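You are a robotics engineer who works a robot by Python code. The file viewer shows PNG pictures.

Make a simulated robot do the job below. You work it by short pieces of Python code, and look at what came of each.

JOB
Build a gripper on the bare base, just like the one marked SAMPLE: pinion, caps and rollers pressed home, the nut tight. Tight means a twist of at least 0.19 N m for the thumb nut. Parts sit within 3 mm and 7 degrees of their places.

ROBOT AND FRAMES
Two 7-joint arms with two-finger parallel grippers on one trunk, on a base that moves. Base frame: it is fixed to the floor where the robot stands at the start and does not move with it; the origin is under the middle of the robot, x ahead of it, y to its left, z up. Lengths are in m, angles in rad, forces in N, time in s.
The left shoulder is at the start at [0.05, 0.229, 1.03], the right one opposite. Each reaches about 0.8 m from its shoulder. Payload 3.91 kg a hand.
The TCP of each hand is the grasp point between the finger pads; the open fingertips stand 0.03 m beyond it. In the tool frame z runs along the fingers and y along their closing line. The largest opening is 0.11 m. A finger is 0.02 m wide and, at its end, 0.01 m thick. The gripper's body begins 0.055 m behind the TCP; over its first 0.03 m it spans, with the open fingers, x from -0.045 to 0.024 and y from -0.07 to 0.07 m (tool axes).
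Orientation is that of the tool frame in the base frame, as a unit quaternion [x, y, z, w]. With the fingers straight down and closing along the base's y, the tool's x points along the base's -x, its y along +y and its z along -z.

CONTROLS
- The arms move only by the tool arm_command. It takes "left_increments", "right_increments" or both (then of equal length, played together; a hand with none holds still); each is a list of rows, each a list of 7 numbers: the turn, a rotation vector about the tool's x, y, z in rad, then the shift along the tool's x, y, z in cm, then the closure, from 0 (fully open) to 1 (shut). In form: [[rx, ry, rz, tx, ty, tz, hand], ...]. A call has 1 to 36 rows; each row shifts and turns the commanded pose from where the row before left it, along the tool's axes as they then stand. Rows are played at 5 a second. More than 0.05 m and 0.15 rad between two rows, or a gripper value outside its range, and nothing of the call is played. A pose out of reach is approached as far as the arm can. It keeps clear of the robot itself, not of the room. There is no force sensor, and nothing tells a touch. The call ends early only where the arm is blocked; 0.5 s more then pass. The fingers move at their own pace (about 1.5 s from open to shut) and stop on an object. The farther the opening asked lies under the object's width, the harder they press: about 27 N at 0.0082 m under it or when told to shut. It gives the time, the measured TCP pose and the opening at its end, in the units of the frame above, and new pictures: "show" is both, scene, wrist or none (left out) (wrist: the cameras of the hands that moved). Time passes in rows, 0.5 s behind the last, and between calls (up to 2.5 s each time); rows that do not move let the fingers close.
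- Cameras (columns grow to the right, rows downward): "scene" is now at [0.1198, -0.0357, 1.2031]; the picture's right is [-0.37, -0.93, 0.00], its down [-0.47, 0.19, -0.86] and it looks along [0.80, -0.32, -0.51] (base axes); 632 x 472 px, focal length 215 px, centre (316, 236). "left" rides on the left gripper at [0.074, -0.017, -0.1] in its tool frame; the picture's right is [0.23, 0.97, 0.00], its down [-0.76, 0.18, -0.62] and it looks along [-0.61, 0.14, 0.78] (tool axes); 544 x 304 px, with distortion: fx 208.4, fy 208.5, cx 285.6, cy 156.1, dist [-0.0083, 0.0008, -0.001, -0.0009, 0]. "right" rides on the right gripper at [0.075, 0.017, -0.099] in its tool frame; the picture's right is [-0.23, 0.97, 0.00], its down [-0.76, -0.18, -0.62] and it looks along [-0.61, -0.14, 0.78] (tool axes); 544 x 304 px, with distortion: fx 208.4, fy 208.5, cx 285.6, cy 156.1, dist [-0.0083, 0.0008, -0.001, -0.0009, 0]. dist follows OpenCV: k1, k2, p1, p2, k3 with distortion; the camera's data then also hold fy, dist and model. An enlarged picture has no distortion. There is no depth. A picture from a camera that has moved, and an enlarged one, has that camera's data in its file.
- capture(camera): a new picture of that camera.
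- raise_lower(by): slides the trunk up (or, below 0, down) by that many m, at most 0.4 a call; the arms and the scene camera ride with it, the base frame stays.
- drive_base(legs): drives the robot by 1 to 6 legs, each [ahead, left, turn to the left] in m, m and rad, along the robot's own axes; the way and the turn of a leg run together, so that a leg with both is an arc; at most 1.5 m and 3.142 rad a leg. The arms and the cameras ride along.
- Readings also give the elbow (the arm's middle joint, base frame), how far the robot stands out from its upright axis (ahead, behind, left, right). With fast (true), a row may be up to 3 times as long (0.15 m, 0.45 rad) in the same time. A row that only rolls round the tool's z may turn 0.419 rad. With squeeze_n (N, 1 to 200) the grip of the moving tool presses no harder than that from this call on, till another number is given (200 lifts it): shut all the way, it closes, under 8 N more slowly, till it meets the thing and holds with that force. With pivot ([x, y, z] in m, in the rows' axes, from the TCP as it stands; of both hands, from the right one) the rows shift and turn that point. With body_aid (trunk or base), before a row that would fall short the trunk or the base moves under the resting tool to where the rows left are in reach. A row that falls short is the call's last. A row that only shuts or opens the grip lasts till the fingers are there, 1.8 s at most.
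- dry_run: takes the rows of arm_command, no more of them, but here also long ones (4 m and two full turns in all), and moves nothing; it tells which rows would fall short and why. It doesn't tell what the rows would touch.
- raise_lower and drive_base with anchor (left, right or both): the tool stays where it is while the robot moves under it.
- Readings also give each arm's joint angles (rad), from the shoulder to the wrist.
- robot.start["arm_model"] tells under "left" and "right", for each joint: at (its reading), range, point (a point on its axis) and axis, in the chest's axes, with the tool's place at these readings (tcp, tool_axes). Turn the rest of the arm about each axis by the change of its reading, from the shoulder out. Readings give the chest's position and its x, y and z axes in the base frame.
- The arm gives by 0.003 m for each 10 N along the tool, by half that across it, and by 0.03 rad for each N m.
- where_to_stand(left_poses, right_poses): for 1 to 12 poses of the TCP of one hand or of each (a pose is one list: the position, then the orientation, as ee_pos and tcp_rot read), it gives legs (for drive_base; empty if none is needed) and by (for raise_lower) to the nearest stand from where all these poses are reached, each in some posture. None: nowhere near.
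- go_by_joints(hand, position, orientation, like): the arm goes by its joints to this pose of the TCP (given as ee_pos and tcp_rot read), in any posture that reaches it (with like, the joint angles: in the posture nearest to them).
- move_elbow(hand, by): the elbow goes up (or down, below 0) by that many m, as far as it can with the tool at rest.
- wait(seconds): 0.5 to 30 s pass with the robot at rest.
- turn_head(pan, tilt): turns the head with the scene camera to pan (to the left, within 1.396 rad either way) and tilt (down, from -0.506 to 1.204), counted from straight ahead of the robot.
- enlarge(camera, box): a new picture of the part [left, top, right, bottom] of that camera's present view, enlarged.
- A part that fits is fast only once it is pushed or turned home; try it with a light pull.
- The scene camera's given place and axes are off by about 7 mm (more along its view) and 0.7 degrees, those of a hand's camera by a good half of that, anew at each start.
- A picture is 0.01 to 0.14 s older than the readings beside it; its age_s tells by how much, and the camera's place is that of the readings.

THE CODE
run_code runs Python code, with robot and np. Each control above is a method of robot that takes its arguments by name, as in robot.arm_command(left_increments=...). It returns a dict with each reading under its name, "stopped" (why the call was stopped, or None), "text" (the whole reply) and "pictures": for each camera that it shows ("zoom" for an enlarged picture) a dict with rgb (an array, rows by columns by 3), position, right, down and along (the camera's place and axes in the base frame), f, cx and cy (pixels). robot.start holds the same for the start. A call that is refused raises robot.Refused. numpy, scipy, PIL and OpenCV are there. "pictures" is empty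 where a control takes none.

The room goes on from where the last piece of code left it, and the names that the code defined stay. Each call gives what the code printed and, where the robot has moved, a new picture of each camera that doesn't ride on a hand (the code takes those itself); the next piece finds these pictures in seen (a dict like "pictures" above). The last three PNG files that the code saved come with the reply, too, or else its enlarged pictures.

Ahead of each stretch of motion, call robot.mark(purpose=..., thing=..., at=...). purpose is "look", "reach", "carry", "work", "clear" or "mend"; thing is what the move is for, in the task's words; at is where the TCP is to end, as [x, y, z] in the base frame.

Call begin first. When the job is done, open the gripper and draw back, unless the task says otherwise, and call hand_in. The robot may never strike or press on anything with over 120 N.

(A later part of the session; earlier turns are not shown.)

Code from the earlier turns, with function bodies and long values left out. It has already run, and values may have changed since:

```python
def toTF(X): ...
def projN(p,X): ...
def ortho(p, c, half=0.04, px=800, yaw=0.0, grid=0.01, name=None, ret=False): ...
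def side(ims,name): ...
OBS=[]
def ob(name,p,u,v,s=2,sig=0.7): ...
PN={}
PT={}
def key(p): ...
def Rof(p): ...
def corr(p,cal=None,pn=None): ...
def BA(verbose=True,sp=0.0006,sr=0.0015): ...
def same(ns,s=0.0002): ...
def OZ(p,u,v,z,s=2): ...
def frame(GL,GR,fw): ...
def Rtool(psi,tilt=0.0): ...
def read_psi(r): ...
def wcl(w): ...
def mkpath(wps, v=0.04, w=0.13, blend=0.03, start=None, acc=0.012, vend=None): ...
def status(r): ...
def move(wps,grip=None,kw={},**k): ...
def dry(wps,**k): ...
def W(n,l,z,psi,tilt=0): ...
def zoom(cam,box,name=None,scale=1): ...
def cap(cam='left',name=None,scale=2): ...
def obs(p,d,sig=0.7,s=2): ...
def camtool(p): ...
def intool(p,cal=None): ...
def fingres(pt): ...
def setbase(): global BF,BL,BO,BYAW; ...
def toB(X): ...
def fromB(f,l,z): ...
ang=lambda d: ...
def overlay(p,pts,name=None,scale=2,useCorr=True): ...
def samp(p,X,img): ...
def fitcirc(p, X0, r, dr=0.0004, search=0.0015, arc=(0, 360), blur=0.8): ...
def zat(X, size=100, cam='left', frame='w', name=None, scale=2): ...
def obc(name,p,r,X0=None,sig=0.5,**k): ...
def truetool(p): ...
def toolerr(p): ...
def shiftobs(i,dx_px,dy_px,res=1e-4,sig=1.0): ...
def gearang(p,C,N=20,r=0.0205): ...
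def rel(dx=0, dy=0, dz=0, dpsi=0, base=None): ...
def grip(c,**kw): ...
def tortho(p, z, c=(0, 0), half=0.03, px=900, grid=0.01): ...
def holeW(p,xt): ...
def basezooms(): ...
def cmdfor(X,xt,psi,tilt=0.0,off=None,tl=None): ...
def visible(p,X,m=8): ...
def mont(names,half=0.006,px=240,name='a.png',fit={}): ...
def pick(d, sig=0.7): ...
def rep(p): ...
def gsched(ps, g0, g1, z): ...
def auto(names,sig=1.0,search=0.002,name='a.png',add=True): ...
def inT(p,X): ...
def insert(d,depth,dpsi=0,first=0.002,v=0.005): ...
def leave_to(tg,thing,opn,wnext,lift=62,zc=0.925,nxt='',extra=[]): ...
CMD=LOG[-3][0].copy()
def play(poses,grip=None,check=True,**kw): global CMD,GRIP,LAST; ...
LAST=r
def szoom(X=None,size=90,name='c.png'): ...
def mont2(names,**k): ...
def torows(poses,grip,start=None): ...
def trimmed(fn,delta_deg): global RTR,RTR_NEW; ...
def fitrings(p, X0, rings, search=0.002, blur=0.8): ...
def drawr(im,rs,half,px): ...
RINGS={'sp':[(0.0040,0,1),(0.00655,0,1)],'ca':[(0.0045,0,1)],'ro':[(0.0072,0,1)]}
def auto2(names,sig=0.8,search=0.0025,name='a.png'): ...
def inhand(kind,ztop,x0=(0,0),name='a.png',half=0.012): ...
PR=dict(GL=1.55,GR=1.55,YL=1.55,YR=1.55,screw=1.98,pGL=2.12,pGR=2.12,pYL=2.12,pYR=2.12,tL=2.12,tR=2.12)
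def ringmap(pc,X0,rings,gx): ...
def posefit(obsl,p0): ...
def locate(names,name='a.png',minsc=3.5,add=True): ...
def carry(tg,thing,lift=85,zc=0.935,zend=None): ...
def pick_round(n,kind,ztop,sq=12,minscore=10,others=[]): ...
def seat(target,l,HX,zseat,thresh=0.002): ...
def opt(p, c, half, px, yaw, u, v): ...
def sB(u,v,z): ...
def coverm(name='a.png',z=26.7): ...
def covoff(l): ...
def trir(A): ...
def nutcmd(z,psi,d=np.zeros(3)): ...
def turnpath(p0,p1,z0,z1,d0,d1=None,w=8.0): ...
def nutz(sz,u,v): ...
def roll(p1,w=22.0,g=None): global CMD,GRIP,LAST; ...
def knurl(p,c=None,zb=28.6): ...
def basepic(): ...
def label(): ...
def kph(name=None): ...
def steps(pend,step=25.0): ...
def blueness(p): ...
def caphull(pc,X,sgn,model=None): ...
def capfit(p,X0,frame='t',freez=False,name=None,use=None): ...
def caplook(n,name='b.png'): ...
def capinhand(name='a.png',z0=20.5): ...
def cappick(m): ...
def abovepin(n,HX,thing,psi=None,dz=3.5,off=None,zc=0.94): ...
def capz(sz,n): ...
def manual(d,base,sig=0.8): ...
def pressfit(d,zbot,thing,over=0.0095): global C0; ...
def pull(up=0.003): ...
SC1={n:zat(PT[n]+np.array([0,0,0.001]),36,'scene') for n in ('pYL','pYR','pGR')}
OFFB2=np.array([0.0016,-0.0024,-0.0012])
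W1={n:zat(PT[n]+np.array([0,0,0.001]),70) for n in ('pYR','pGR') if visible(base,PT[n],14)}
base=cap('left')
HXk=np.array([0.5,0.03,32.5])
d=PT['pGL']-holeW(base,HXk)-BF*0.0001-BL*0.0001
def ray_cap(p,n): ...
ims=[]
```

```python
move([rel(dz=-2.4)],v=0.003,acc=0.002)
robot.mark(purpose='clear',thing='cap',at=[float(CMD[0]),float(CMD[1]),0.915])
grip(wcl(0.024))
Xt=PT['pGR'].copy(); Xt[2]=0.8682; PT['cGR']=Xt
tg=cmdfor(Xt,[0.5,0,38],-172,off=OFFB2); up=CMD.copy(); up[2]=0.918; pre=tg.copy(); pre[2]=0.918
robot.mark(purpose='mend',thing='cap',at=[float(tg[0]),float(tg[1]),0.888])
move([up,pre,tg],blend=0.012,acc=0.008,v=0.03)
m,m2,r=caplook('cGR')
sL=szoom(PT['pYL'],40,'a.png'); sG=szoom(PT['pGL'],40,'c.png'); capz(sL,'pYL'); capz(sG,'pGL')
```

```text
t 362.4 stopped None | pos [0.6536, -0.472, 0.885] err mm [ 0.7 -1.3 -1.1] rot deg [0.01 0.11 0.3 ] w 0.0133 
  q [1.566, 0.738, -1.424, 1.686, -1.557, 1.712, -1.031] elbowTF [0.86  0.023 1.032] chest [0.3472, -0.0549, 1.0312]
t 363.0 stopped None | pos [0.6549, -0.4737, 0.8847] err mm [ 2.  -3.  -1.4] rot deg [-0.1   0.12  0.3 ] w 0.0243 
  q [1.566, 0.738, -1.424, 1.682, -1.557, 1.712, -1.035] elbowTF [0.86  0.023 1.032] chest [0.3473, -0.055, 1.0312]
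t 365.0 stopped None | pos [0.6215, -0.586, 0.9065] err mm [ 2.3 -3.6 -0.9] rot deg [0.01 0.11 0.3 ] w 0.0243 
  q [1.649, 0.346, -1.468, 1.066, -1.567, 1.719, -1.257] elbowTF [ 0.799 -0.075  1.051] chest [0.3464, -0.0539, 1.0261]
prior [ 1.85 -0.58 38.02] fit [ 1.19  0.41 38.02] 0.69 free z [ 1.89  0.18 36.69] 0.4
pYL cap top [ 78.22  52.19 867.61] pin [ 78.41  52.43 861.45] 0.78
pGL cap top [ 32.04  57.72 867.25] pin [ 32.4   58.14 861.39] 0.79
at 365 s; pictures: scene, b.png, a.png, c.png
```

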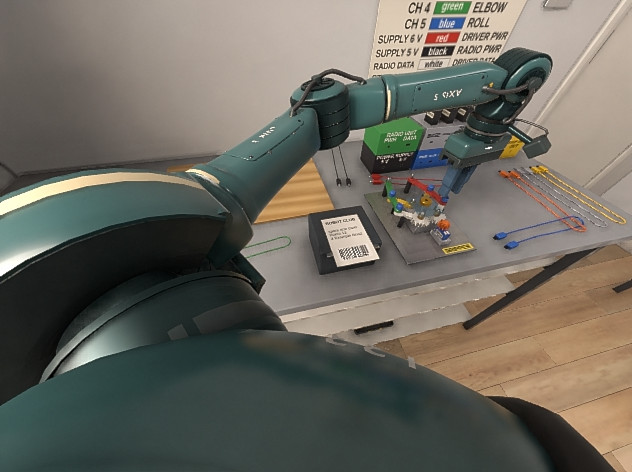

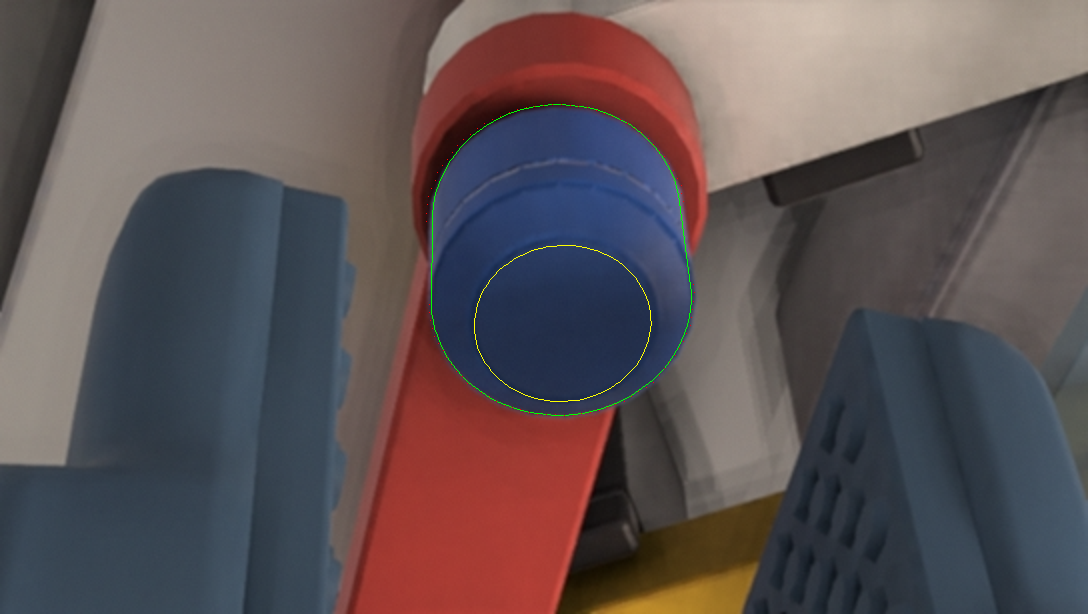

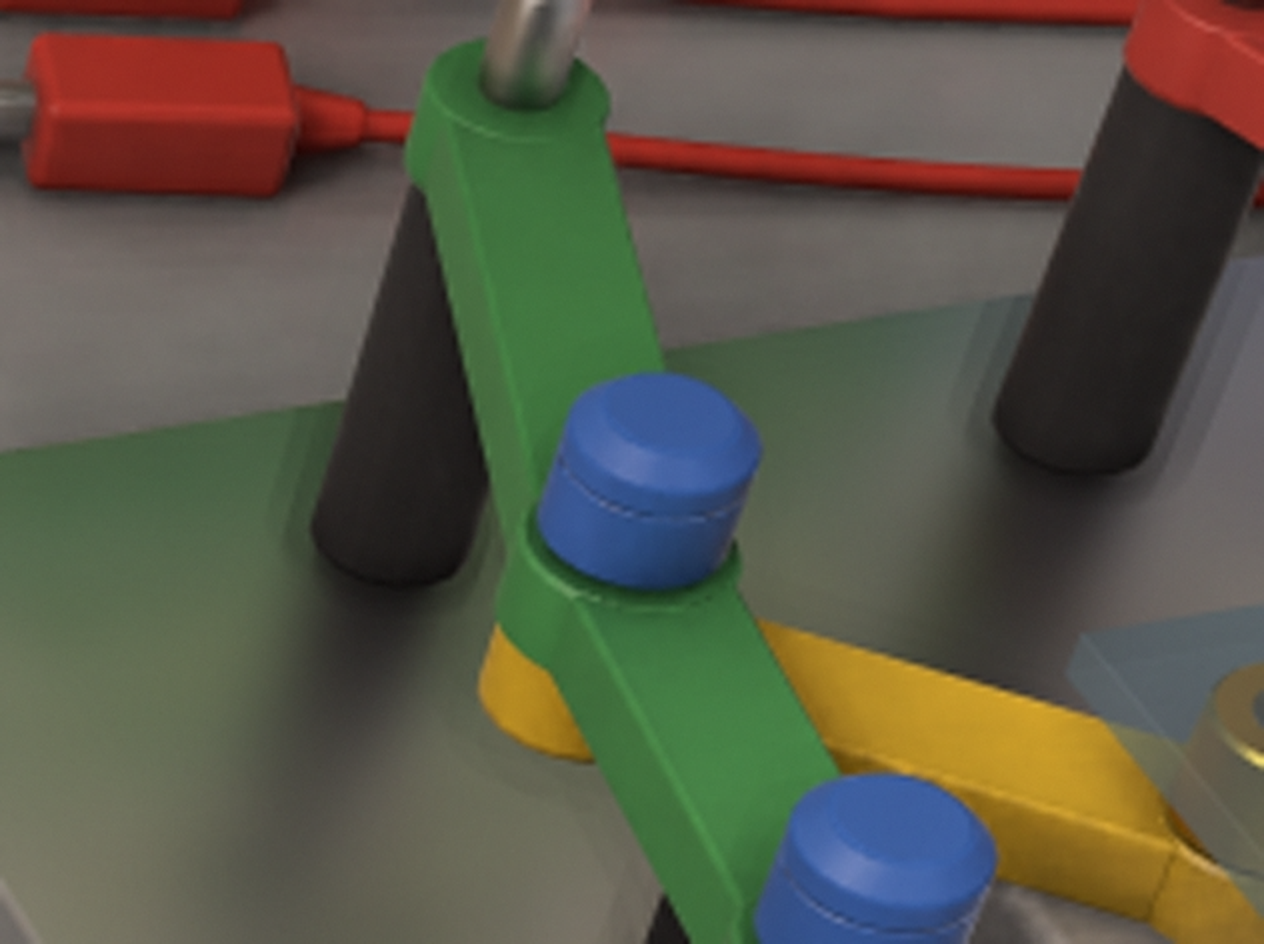

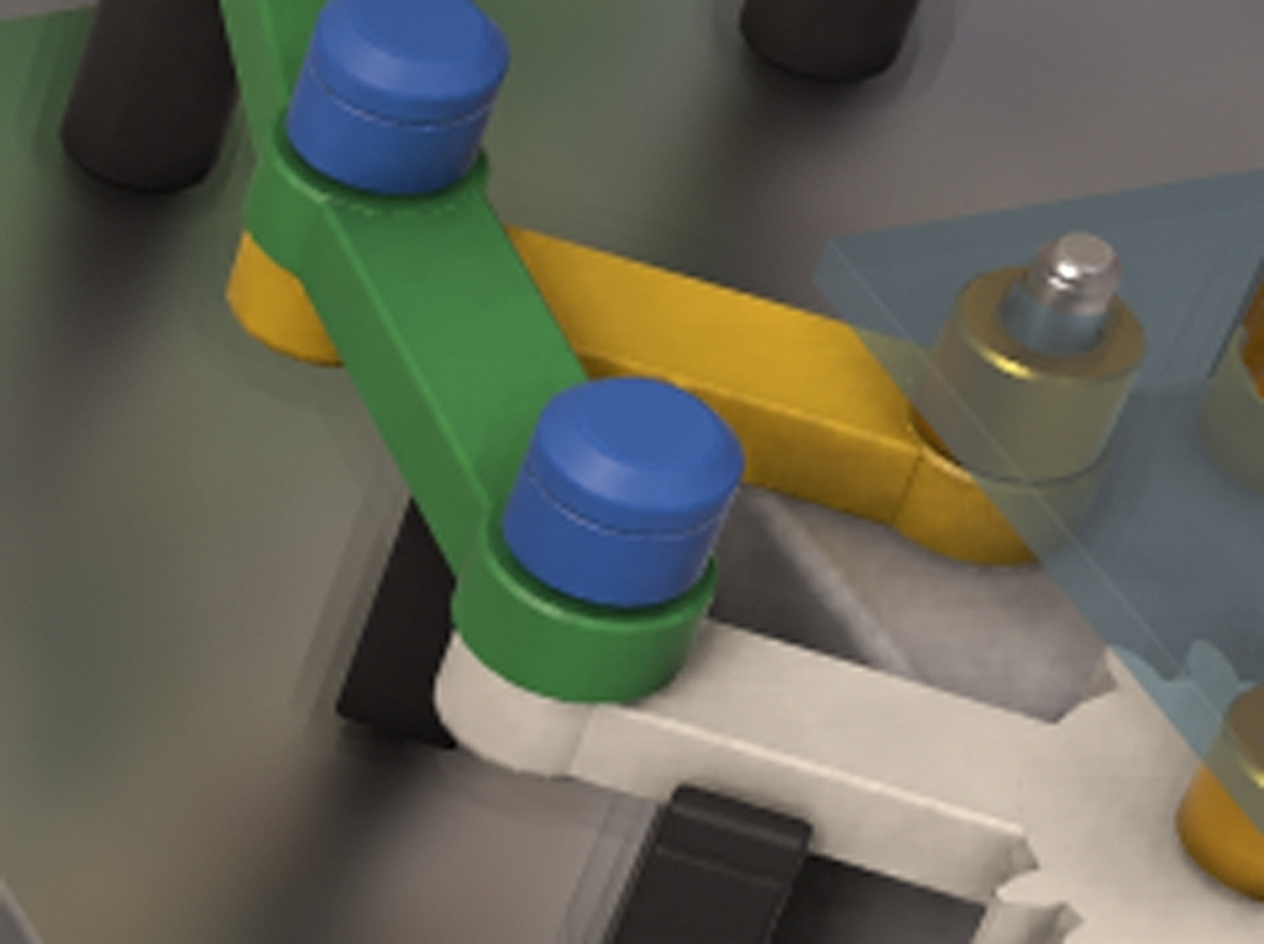

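```python
h1,h2=cappick((m+m2)/2)
move([rel(dz=8.5)],v=0.003,acc=0.002)
h1,h2=capinhand('a.png',20.5); HXk=(h1+2*h2)/3+np.array([0,0,12]); print(HXk)
base=cap('left'); PN.pop(key(base),None)
mont2(['GL','GR','YL','YR','nuttop'],half=0.005,px=300,name='b.png')
sz=szoom(PT['pGR'],40)
```

```text
t 366.0 stopped None | pos [0.6191, -0.5847, 0.8888] err mm [ 0.9 -2.8 -1.7] rot deg [0.01 0.11 0.3 ] w 0.0243 
  q [1.621, 0.354, -1.477, 1.087, -1.58, 1.691, -1.246] elbowTF [ 0.799 -0.077  1.044] chest [0.3464, -0.054, 1.0261]
t 366.6 stopped None | pos [0.6192, -0.5847, 0.8888] err mm [ 1.  -2.8 -1.7] rot deg [0.01 0.11 0.3 ] w 0.0132 
  q [1.621, 0.354, -1.477, 1.087, -1.58, 1.691, -1.246] elbowTF [ 0.799 -0.077  1.044] chest [0.3464, -0.0539, 1.0261]
in hand [-0.05 -0.08 20.5 ] 0.51 free z [-0.08 -0.08 20.56] 0.51
t 367.8 stopped None | pos [0.6194, -0.5841, 0.8981] err mm [ 1.2 -2.2 -0.9] rot deg [0.01 0.11 0.3 ] w 0.0131 
  q [1.635, 0.353, -1.471, 1.086, -1.573, 1.705, -1.244] elbowTF [ 0.802 -0.078  1.046] chest [0.3464, -0.054, 1.0261]
in hand [-0.15 -0.16 20.5 ] 0.9 free z [-0.88  0.15 21.77] 0.62
[-0.6383  0.0461 33.3467]
at 368 s; pictures: scene, a.png, b.png, c.png
```

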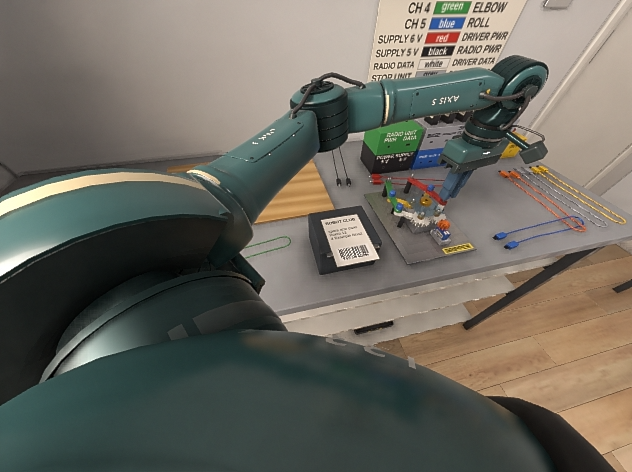

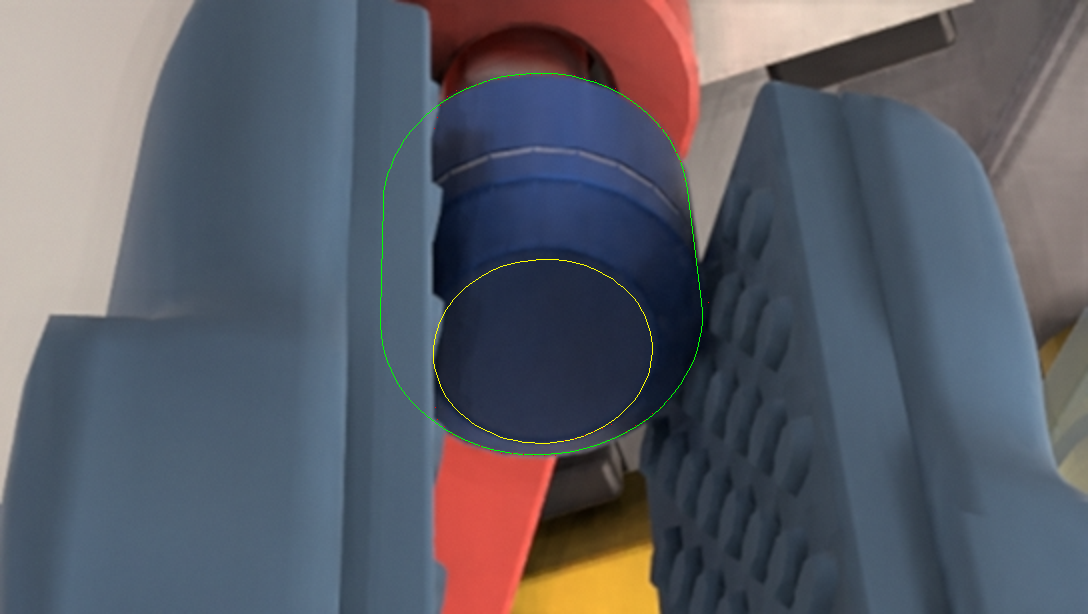

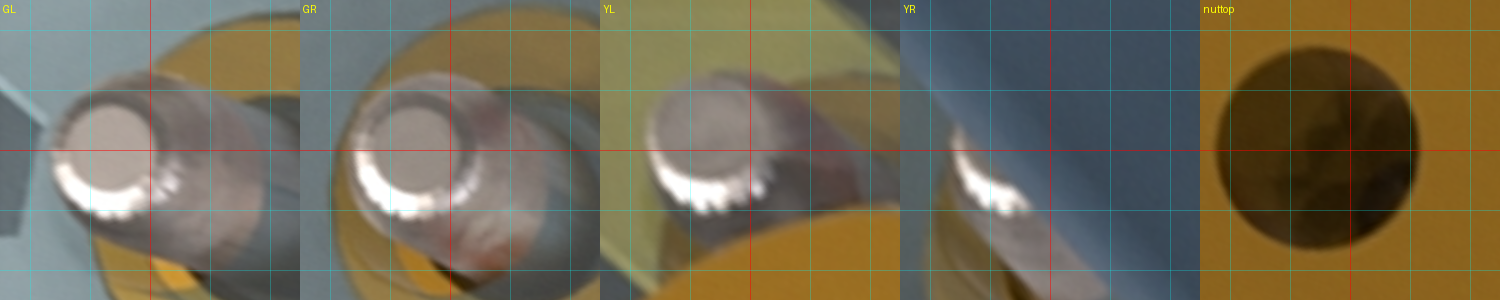

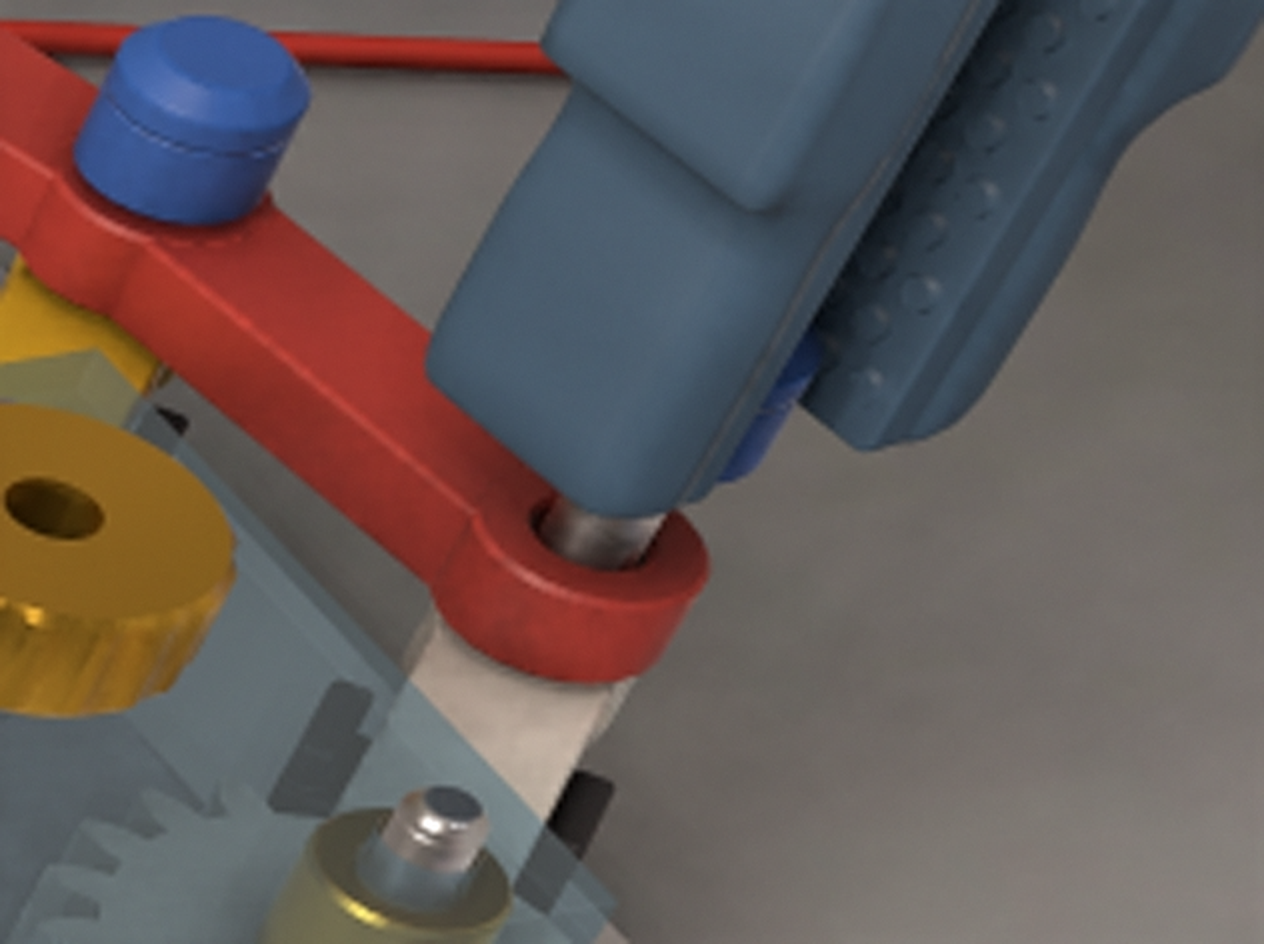

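```python
HXk=np.array([-0.25,-0.08,32.7])
manual({'GL':(111,149),'GR':(416,149),'YL':(708,137),'nuttop':(1317,148)},base)
d=PT['pGR']-holeW(base,HXk); print(np.round([d@BF*1000,d@BL*1000,d[2]*1000],2))
pressfit(d,holeW(base,HXk)[2],'cap',0.0105)
sP=szoom(PT['pGR'],40,'a.png')
```

```text
res [0.1 0.4 1.4 1.3]
toolerr [ 1.44 -2.11 -1.38] [ 0.18 -0.02  0.21] PN [ 0.03 -0.68 -0.47 -0.89  0.69  0.11]
[ 0.61 -0.44 -3.6 ]
t 369.2 stopped None | pos [0.6208, -0.5852, 0.889] err mm [ 2.1 -2.7 -0.6] rot deg [-0.1   0.12  0.3 ] w 0.0131 
  q [1.62, 0.354, -1.477, 1.087, -1.58, 1.689, -1.246] elbowTF [ 0.803 -0.075  1.042] chest [0.3464, -0.0538, 1.0262]
t 370.3 stopped None | pos [0.6207, -0.585, 0.8879] err mm [ 2.  -2.5  8.8] rot deg [-0.32  0.26  0.19] w 0.0131 
  q [1.616, 0.354, -1.477, 1.087, -1.583, 1.682, -1.248] elbowTF [ 0.801 -0.076  1.041] chest [0.3455, -0.0537, 1.025]
at 370 s; pictures: scene, a.png
```

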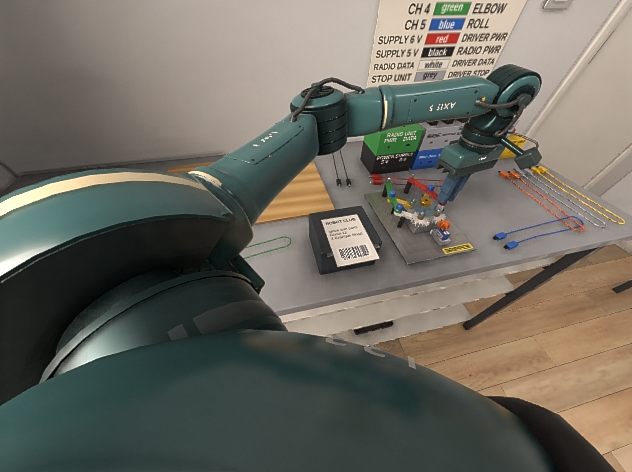

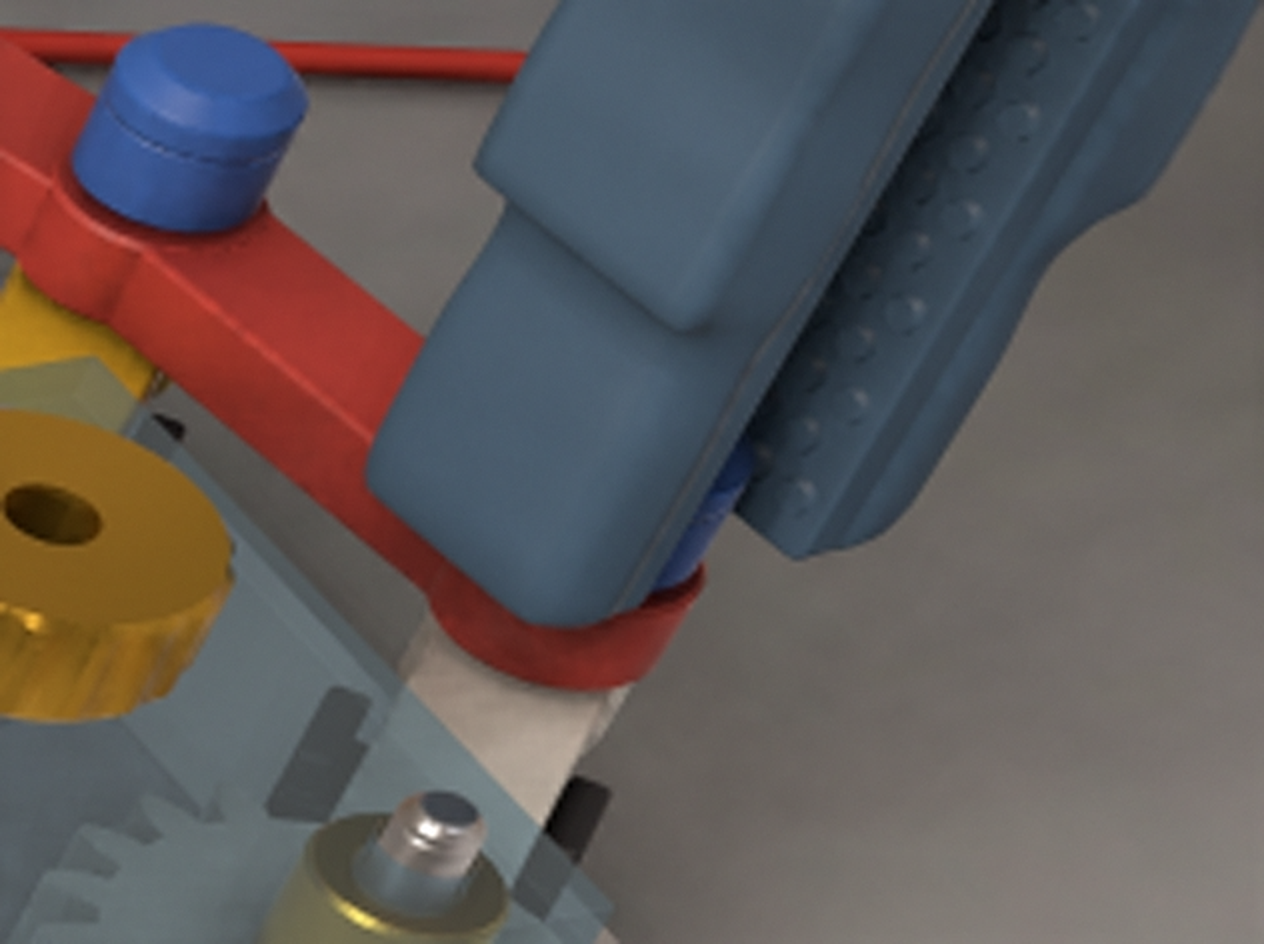

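```python
def testpull(amt=0.002,free=-0.001):
    global ZN
    ZN=LAST['left_ee_pos'][2]-free; t=CMD.copy(); t[2]=ZN+amt; move([t],v=0.004,acc=0.002,vend=0.0015)
def ease():
    t=CMD.copy(); t[2]=ZN-0.0003; move([t],v=0.003,acc=0.002)
_=capinhand('a.png',20.5)
testpull(0.002)
_=capinhand('b.png',20.5)
sQ=szoom(PT['pGR'],40,'c.png')
```

```text
in hand [-0.08 -0.03 20.5 ] 0.68 free z [-0.19  0.01 20.7 ] 0.74
t 371.6 stopped None | pos [0.6207, -0.5852, 0.888] err mm [ 2.  -2.7 -2.9] rot deg [0.12 0.1  0.3 ] w 0.0131 
  q [1.62, 0.354, -1.477, 1.089, -1.58, 1.689, -1.244] elbowTF [ 0.801 -0.076  1.041] chest [0.347, -0.0545, 1.0275]
in hand [-0.09 -0.03 20.5 ] 0.62 free z [-0.16 -0.01 20.63] 0.79
at 372 s; pictures: scene, a.png, b.png, c.png
```

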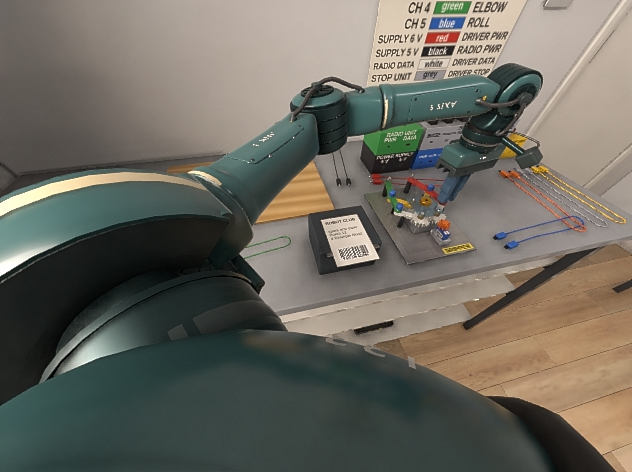

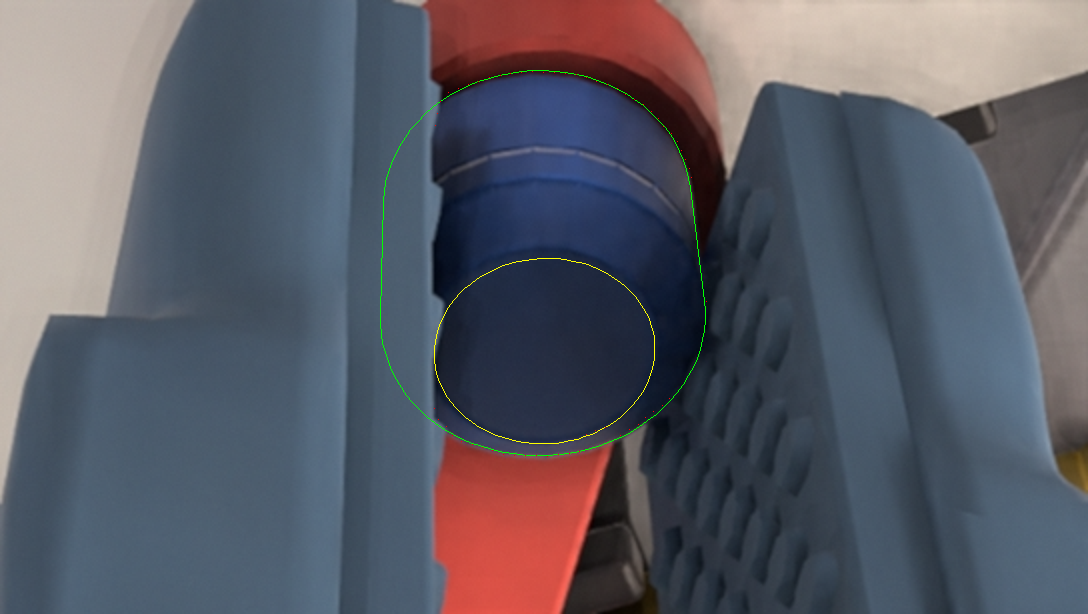

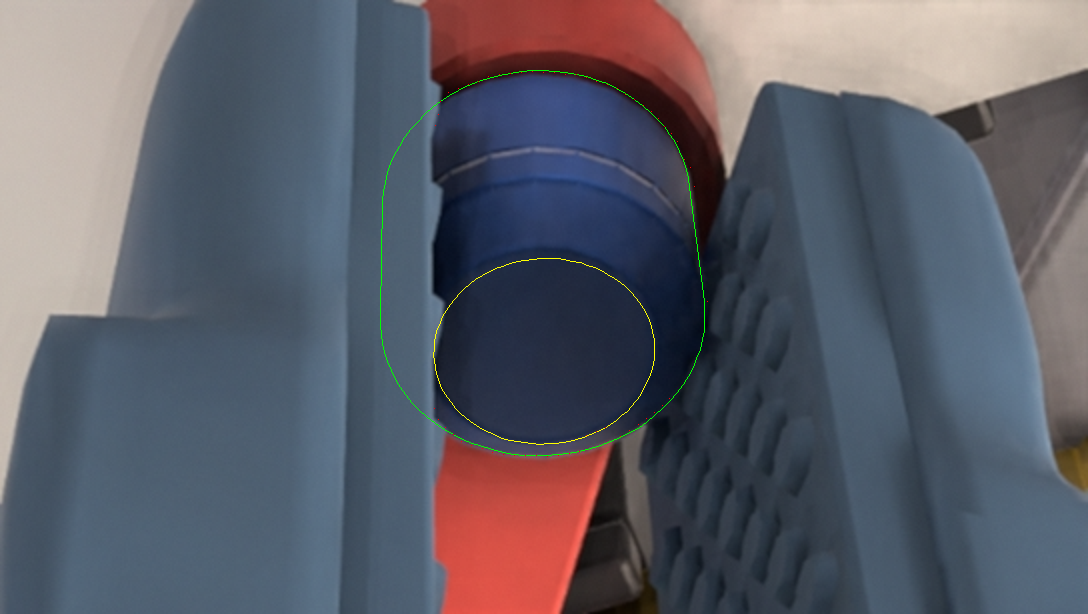

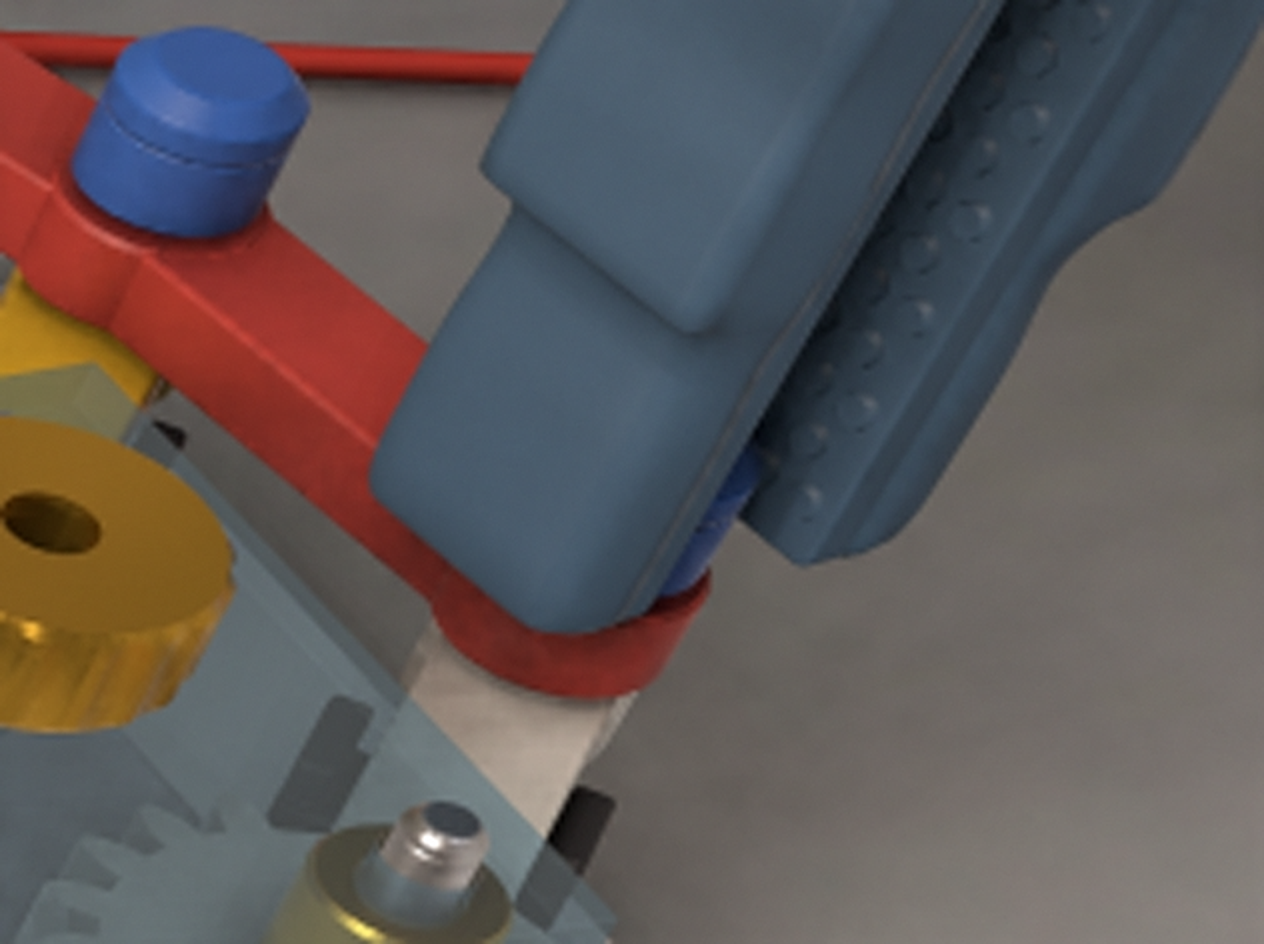

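```python
ease()
print(toTF(PT['roller1']),toTF(PT['roller2']))
tg=cmdfor(PT['roller2'],[0.5,0,46],-172,off=np.array([0.0020,-0.0022,-0.0026])); print(tg)
leave_to(tg,'cap',0.022,0.042,lift=52,zc=0.935,nxt='roller')
g90=cap('left','a.png'); z90=zat(PT['roller2'],100); m=inT(z90,PT['roller2'])
X,s=fitrings(intool(z90),m/1000,RINGS['ro'],0.004); print(m,X*1000,s)
drawr(tortho(z90,X[2]*1000,X[:2]*1000,0.018,720,grid=0),[0.0072,0.014,0.0035],0.018,720).save('b.png')
sz=szoom(fromB(55,-5,858),85)
for n in ('pYL','pYR','pGR','pGL'): capz(zat(PT[n],40,'scene'),n)
```

```text
t 372.4 stopped None | pos [0.6207, -0.5851, 0.888] err mm [ 2.  -2.6 -0.6] rot deg [0.01 0.11 0.3 ] w 0.0131 
  q [1.618, 0.354, -1.477, 1.089, -1.581, 1.688, -1.244] elbowTF [ 0.801 -0.076  1.041] chest [0.347, -0.0542, 1.0277]
[0.8619 0.2836 0.8207] [0.9273 0.2272 0.8207]
[   0.9513   -0.0578    0.8693 -172.        0.    ]
t 372.9 stopped None | pos [0.6192, -0.5857, 0.8862] err mm [ 0.5 -3.2 -2.4] rot deg [0.01 0.11 0.3 ] w 0.022 
  q [1.618, 0.354, -1.478, 1.091, -1.581, 1.686, -1.244] elbowTF [ 0.801 -0.076  1.041] chest [0.347, -0.0543, 1.0276]
22 rows: every row is in reach
t 377.7 stopped None | pos [0.9506, -0.0599, 0.8651] err mm [-0.7 -2.1 -4.2] rot deg [0.01 0.11 0.3 ] w 0.0422 
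  q [1.365, 2.26, -1.422, 1.97, -1.452, 1.51, -2.265] elbowTF [0.687 0.413 1.072] chest [0.3462, -0.0546, 1.0314]
[-1.7767 -0.4808 45.2007] [-1.9958 -0.4591 45.2007] 8.99817930362434
pYL cap top [ 78.26  52.24 867.66] pin [ 78.41  52.43 861.45] 0.71
pYR cap top [ 78.18 -52.32 867.06] pin [ 78.17 -52.33 861.32] 0.6
pGR cap top [ 31.59 -58.85 867.1 ] pin [ 31.78 -58.7  861.36] 0.66
pGL cap top [ 32.08  57.76 867.21] pin [ 32.4   58.14 861.39] 0.57
at 378 s; pictures: scene, a.png, b.png, c.png
```

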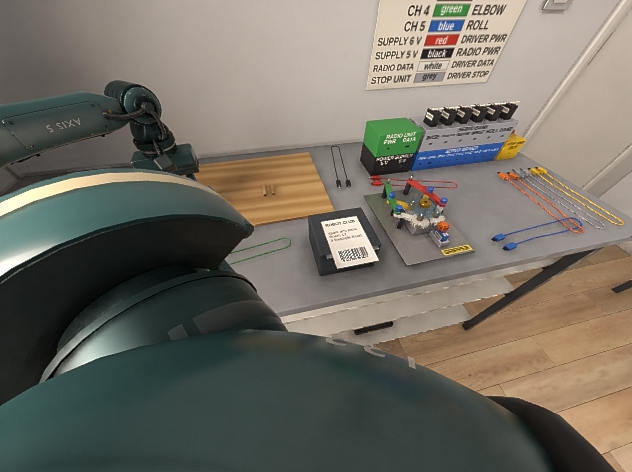

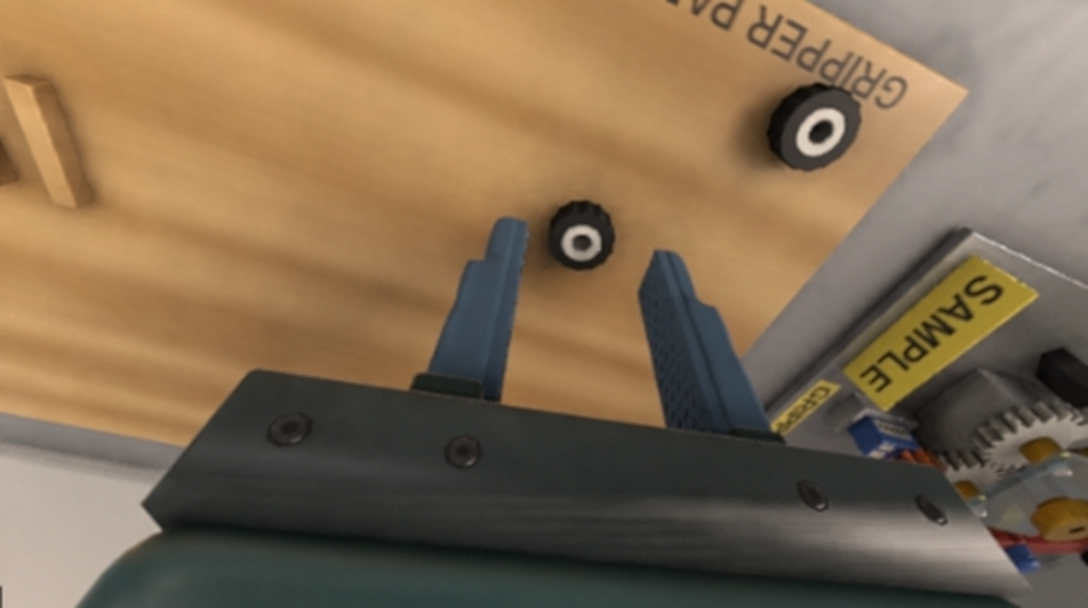

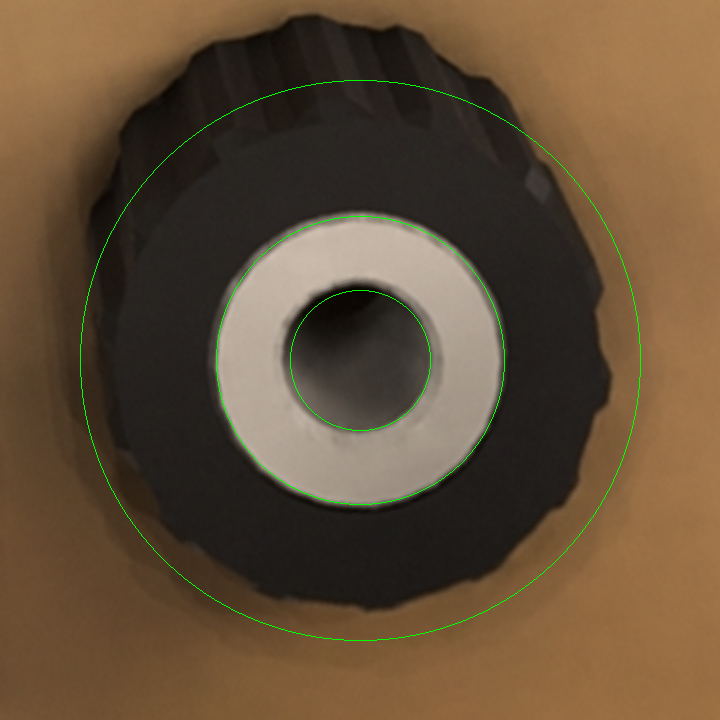

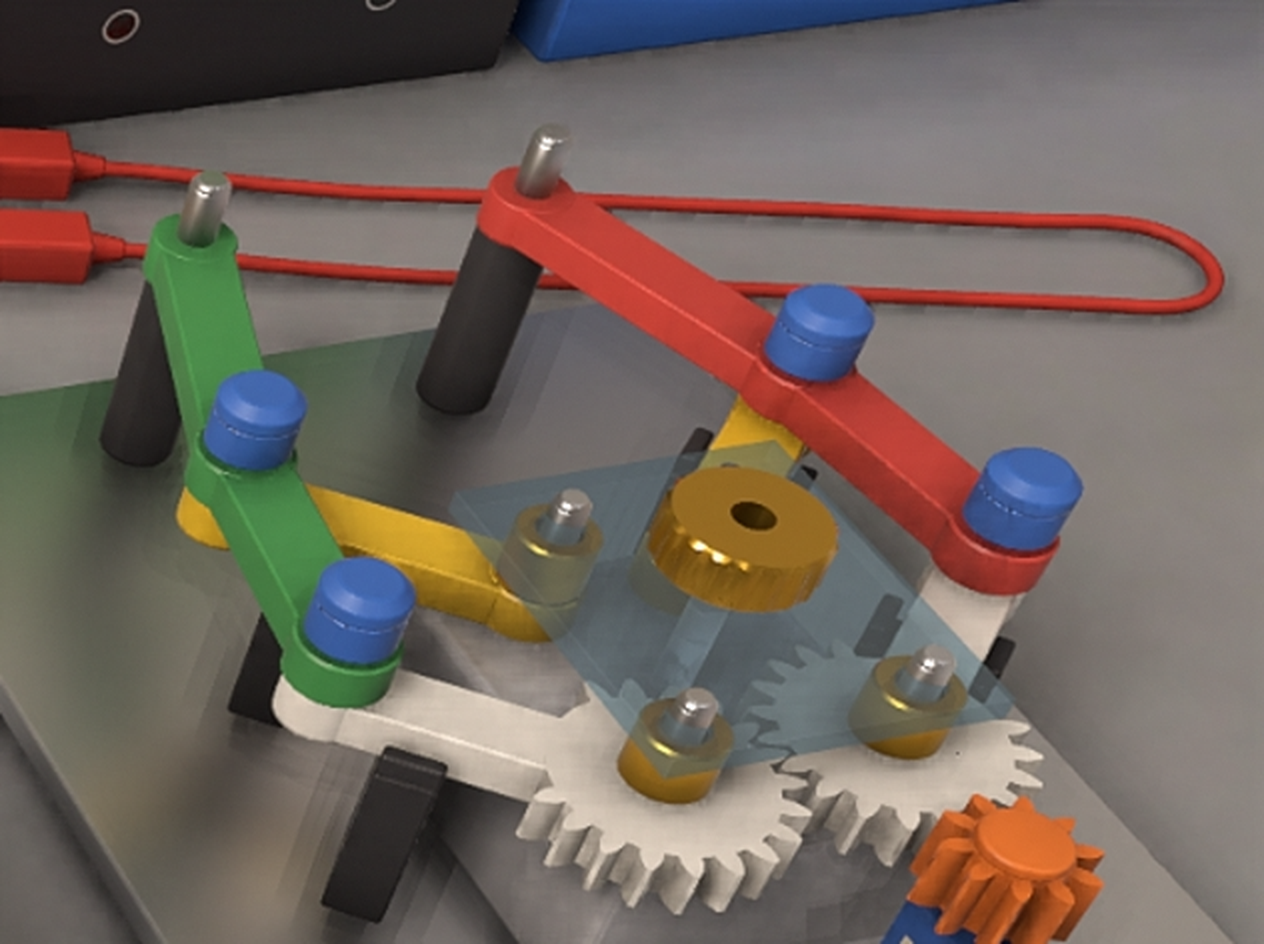

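```python
m=X*1000
move([rel(m[0]-0.5,m[1],-(m[2]-20.5))],v=0.012,acc=0.005,vend=0.004)
grip(1.0,squeeze_n=200)
RINGS['ro']=[(0.0073,0,1)]
hr,zr=inhand('ro',20.5,name='a.png',half=0.016)
Xr,rr,s=fitcirc(intool(zr),hr/1000,0.0073,dr=0.0004,search=0.0006) if False else (None,None,None)
HXr=hr+np.array([0,0,12.2]); assert np.linalg.norm(HXr[:2])<2
abovepin('tR',HXr,'roller',psi=-172,zc=0.945)
base=cap('left','c.png'); PN.pop(key(base),None)
print([n for n in PT if n in PR and visible(base,PT[n],10)])
mont2(['tL','YL','YR','nuttop'],half=0.005,px=300,name='b.png')
```

```text
t 378.8 stopped None | pos [0.9539, -0.0606, 0.8398] err mm [ 0.2 -1.9 -4.8] rot deg [0.01 0.11 0.41] w 0.0422 
  q [1.377, 2.243, -1.503, 1.962, -1.489, 1.447, -2.264] elbowTF [0.698 0.41  1.066] chest [0.3462, -0.0542, 1.0301]
t 379.6 stopped None | pos [0.9538, -0.0606, 0.8399] err mm [ 0.1 -1.9 -4.7] rot deg [-0.   0.   0.3] w 0.0248 
  q [1.377, 2.243, -1.501, 1.962, -1.489, 1.447, -2.264] elbowTF [0.698 0.41  1.066] chest [0.3461, -0.0542, 1.0301]
in hand [ 1.32  0.   20.5 ] score 8.4
t 384.6 stopped None | pos [0.7253, -0.5902, 0.9013] err mm [-0.6 -3.9 -2.6] rot deg [-0.    0.    0.41] w 0.0248 
  q [1.585, 0.452, -1.363, 0.915, -1.691, 1.745, -1.525] elbowTF [ 0.82  -0.053  1.04 ] chest [0.3476, -0.0554, 1.0336]
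['YL', 'pGL', 'pYL', 'pYR', 'tL', 'tR']
at 385 s; pictures: scene, a.png, c.png, b.png
```

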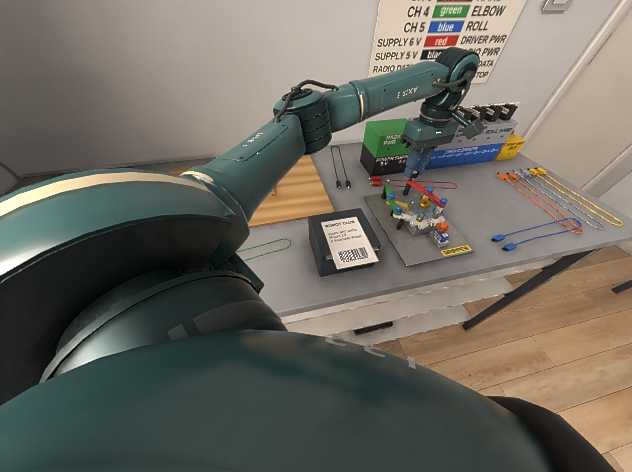

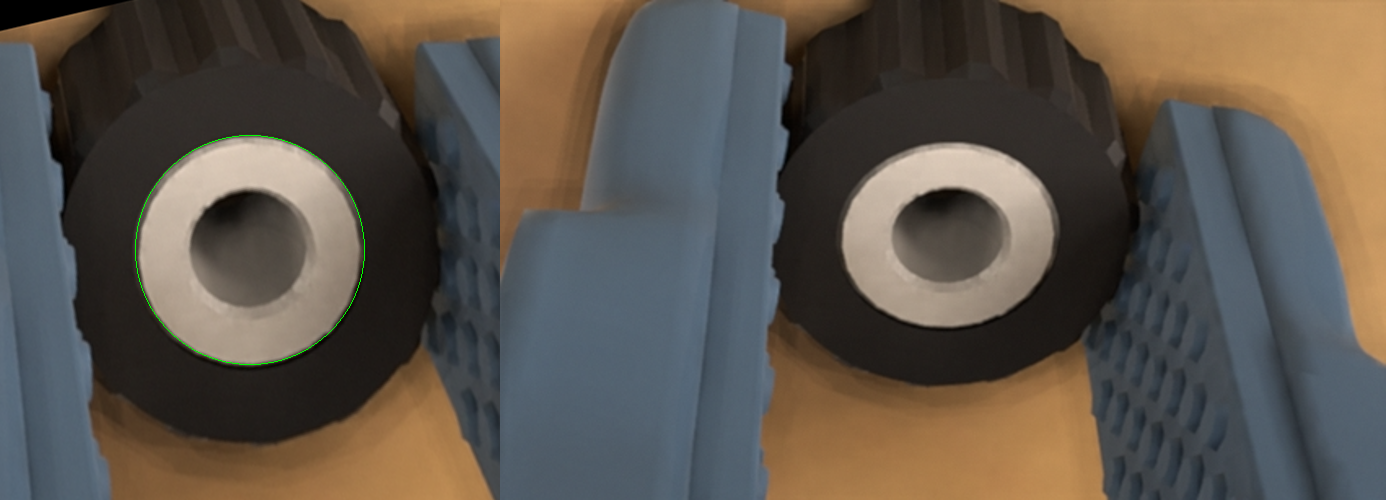

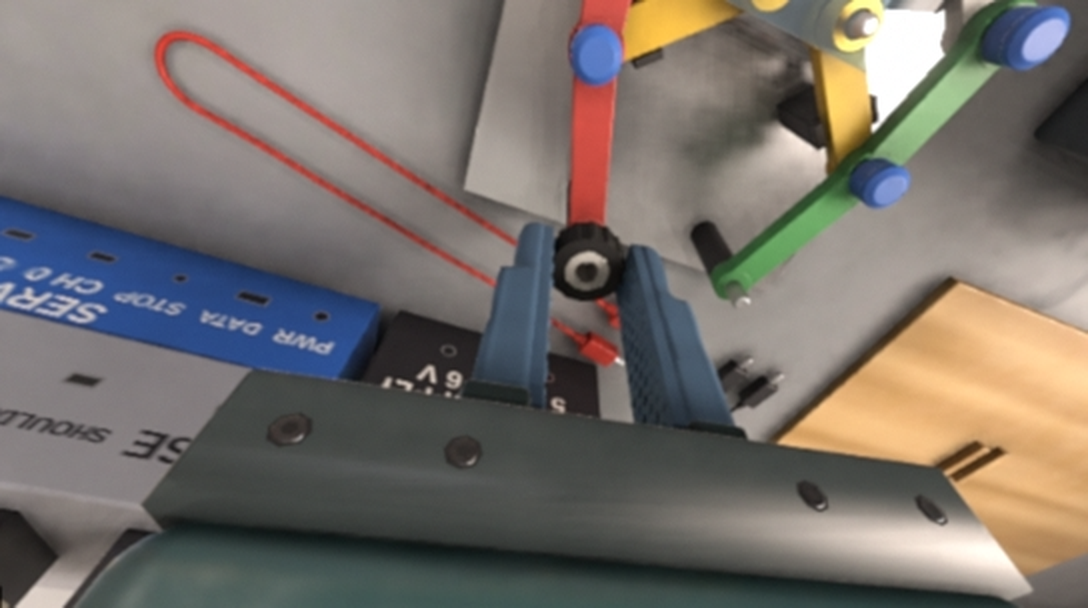

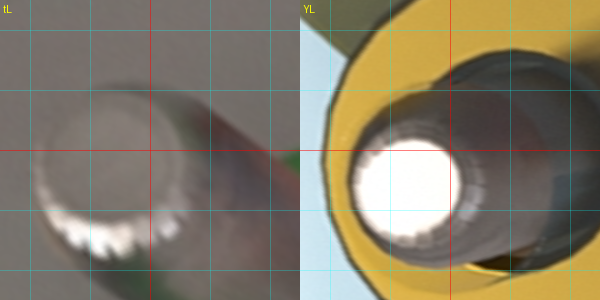

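```python
pc=corr(sz)
side([ortho(pc,PT[n],0.005,300,BYAW,grid=0.002) for n in ('tL','tR','YL','GL','GR')],'a.png')
k0=len(OBS); pick({'tL':(108,160),'YL':(409,188)},0.8); ol=OBS[k0:]; del OBS[k0:]
ims=[]
for n,zt in (('pYR',867.06),('pYL',867.3),('pGL',867.2)):
    PT['c'+n]=PT[n].copy(); PT['c'+n][2]=zt/1000
    p=zat(PT['c'+n]-np.array([0,0,0.005]),90); Xf,r,im=capfit(p,PT['c'+n],'w'); ol.append(('c'+n,p,*projN(corr(p),Xf),1.0 if n=='pYR' else 2.5)); print(n,np.round(toB(Xf)-toB(PT['c'+n]),2),r); ims.append(im.resize((544,307)))
side(ims,'b.png')
res=posefit(ol,base); print(np.round(res,1)); rep(base)
d=PT['tR']-holeW(base,HXr); print(np.round([d@BF*1000,d@BL*1000,d[2]*1000],2))
s3=szoom(PT['tR'],40)
```

```text
pYR [-0.77  0.94  0.  ] 1.7685250427784363
pYL [-0.54  0.81  0.  ] 0.8987997449418487
pGL [-1.79  1.29  0.  ] 1.5296992090832306
[[ 2.3 -0.4]
 [-0.3  0.9]
 [-1.1 -1.7]
 [ 3.8 -0.2]
 [-0.2  2.9]]
toolerr [ 0.66 -3.05 -1.58] [ 0.08 -0.06  0.37] PN [ 0.55 -0.88 -1.23 -0.2  -1.36 -1.05]
[ 0.73  0.92 -3.12]
at 385 s; pictures: a.png, b.png, c.png
```

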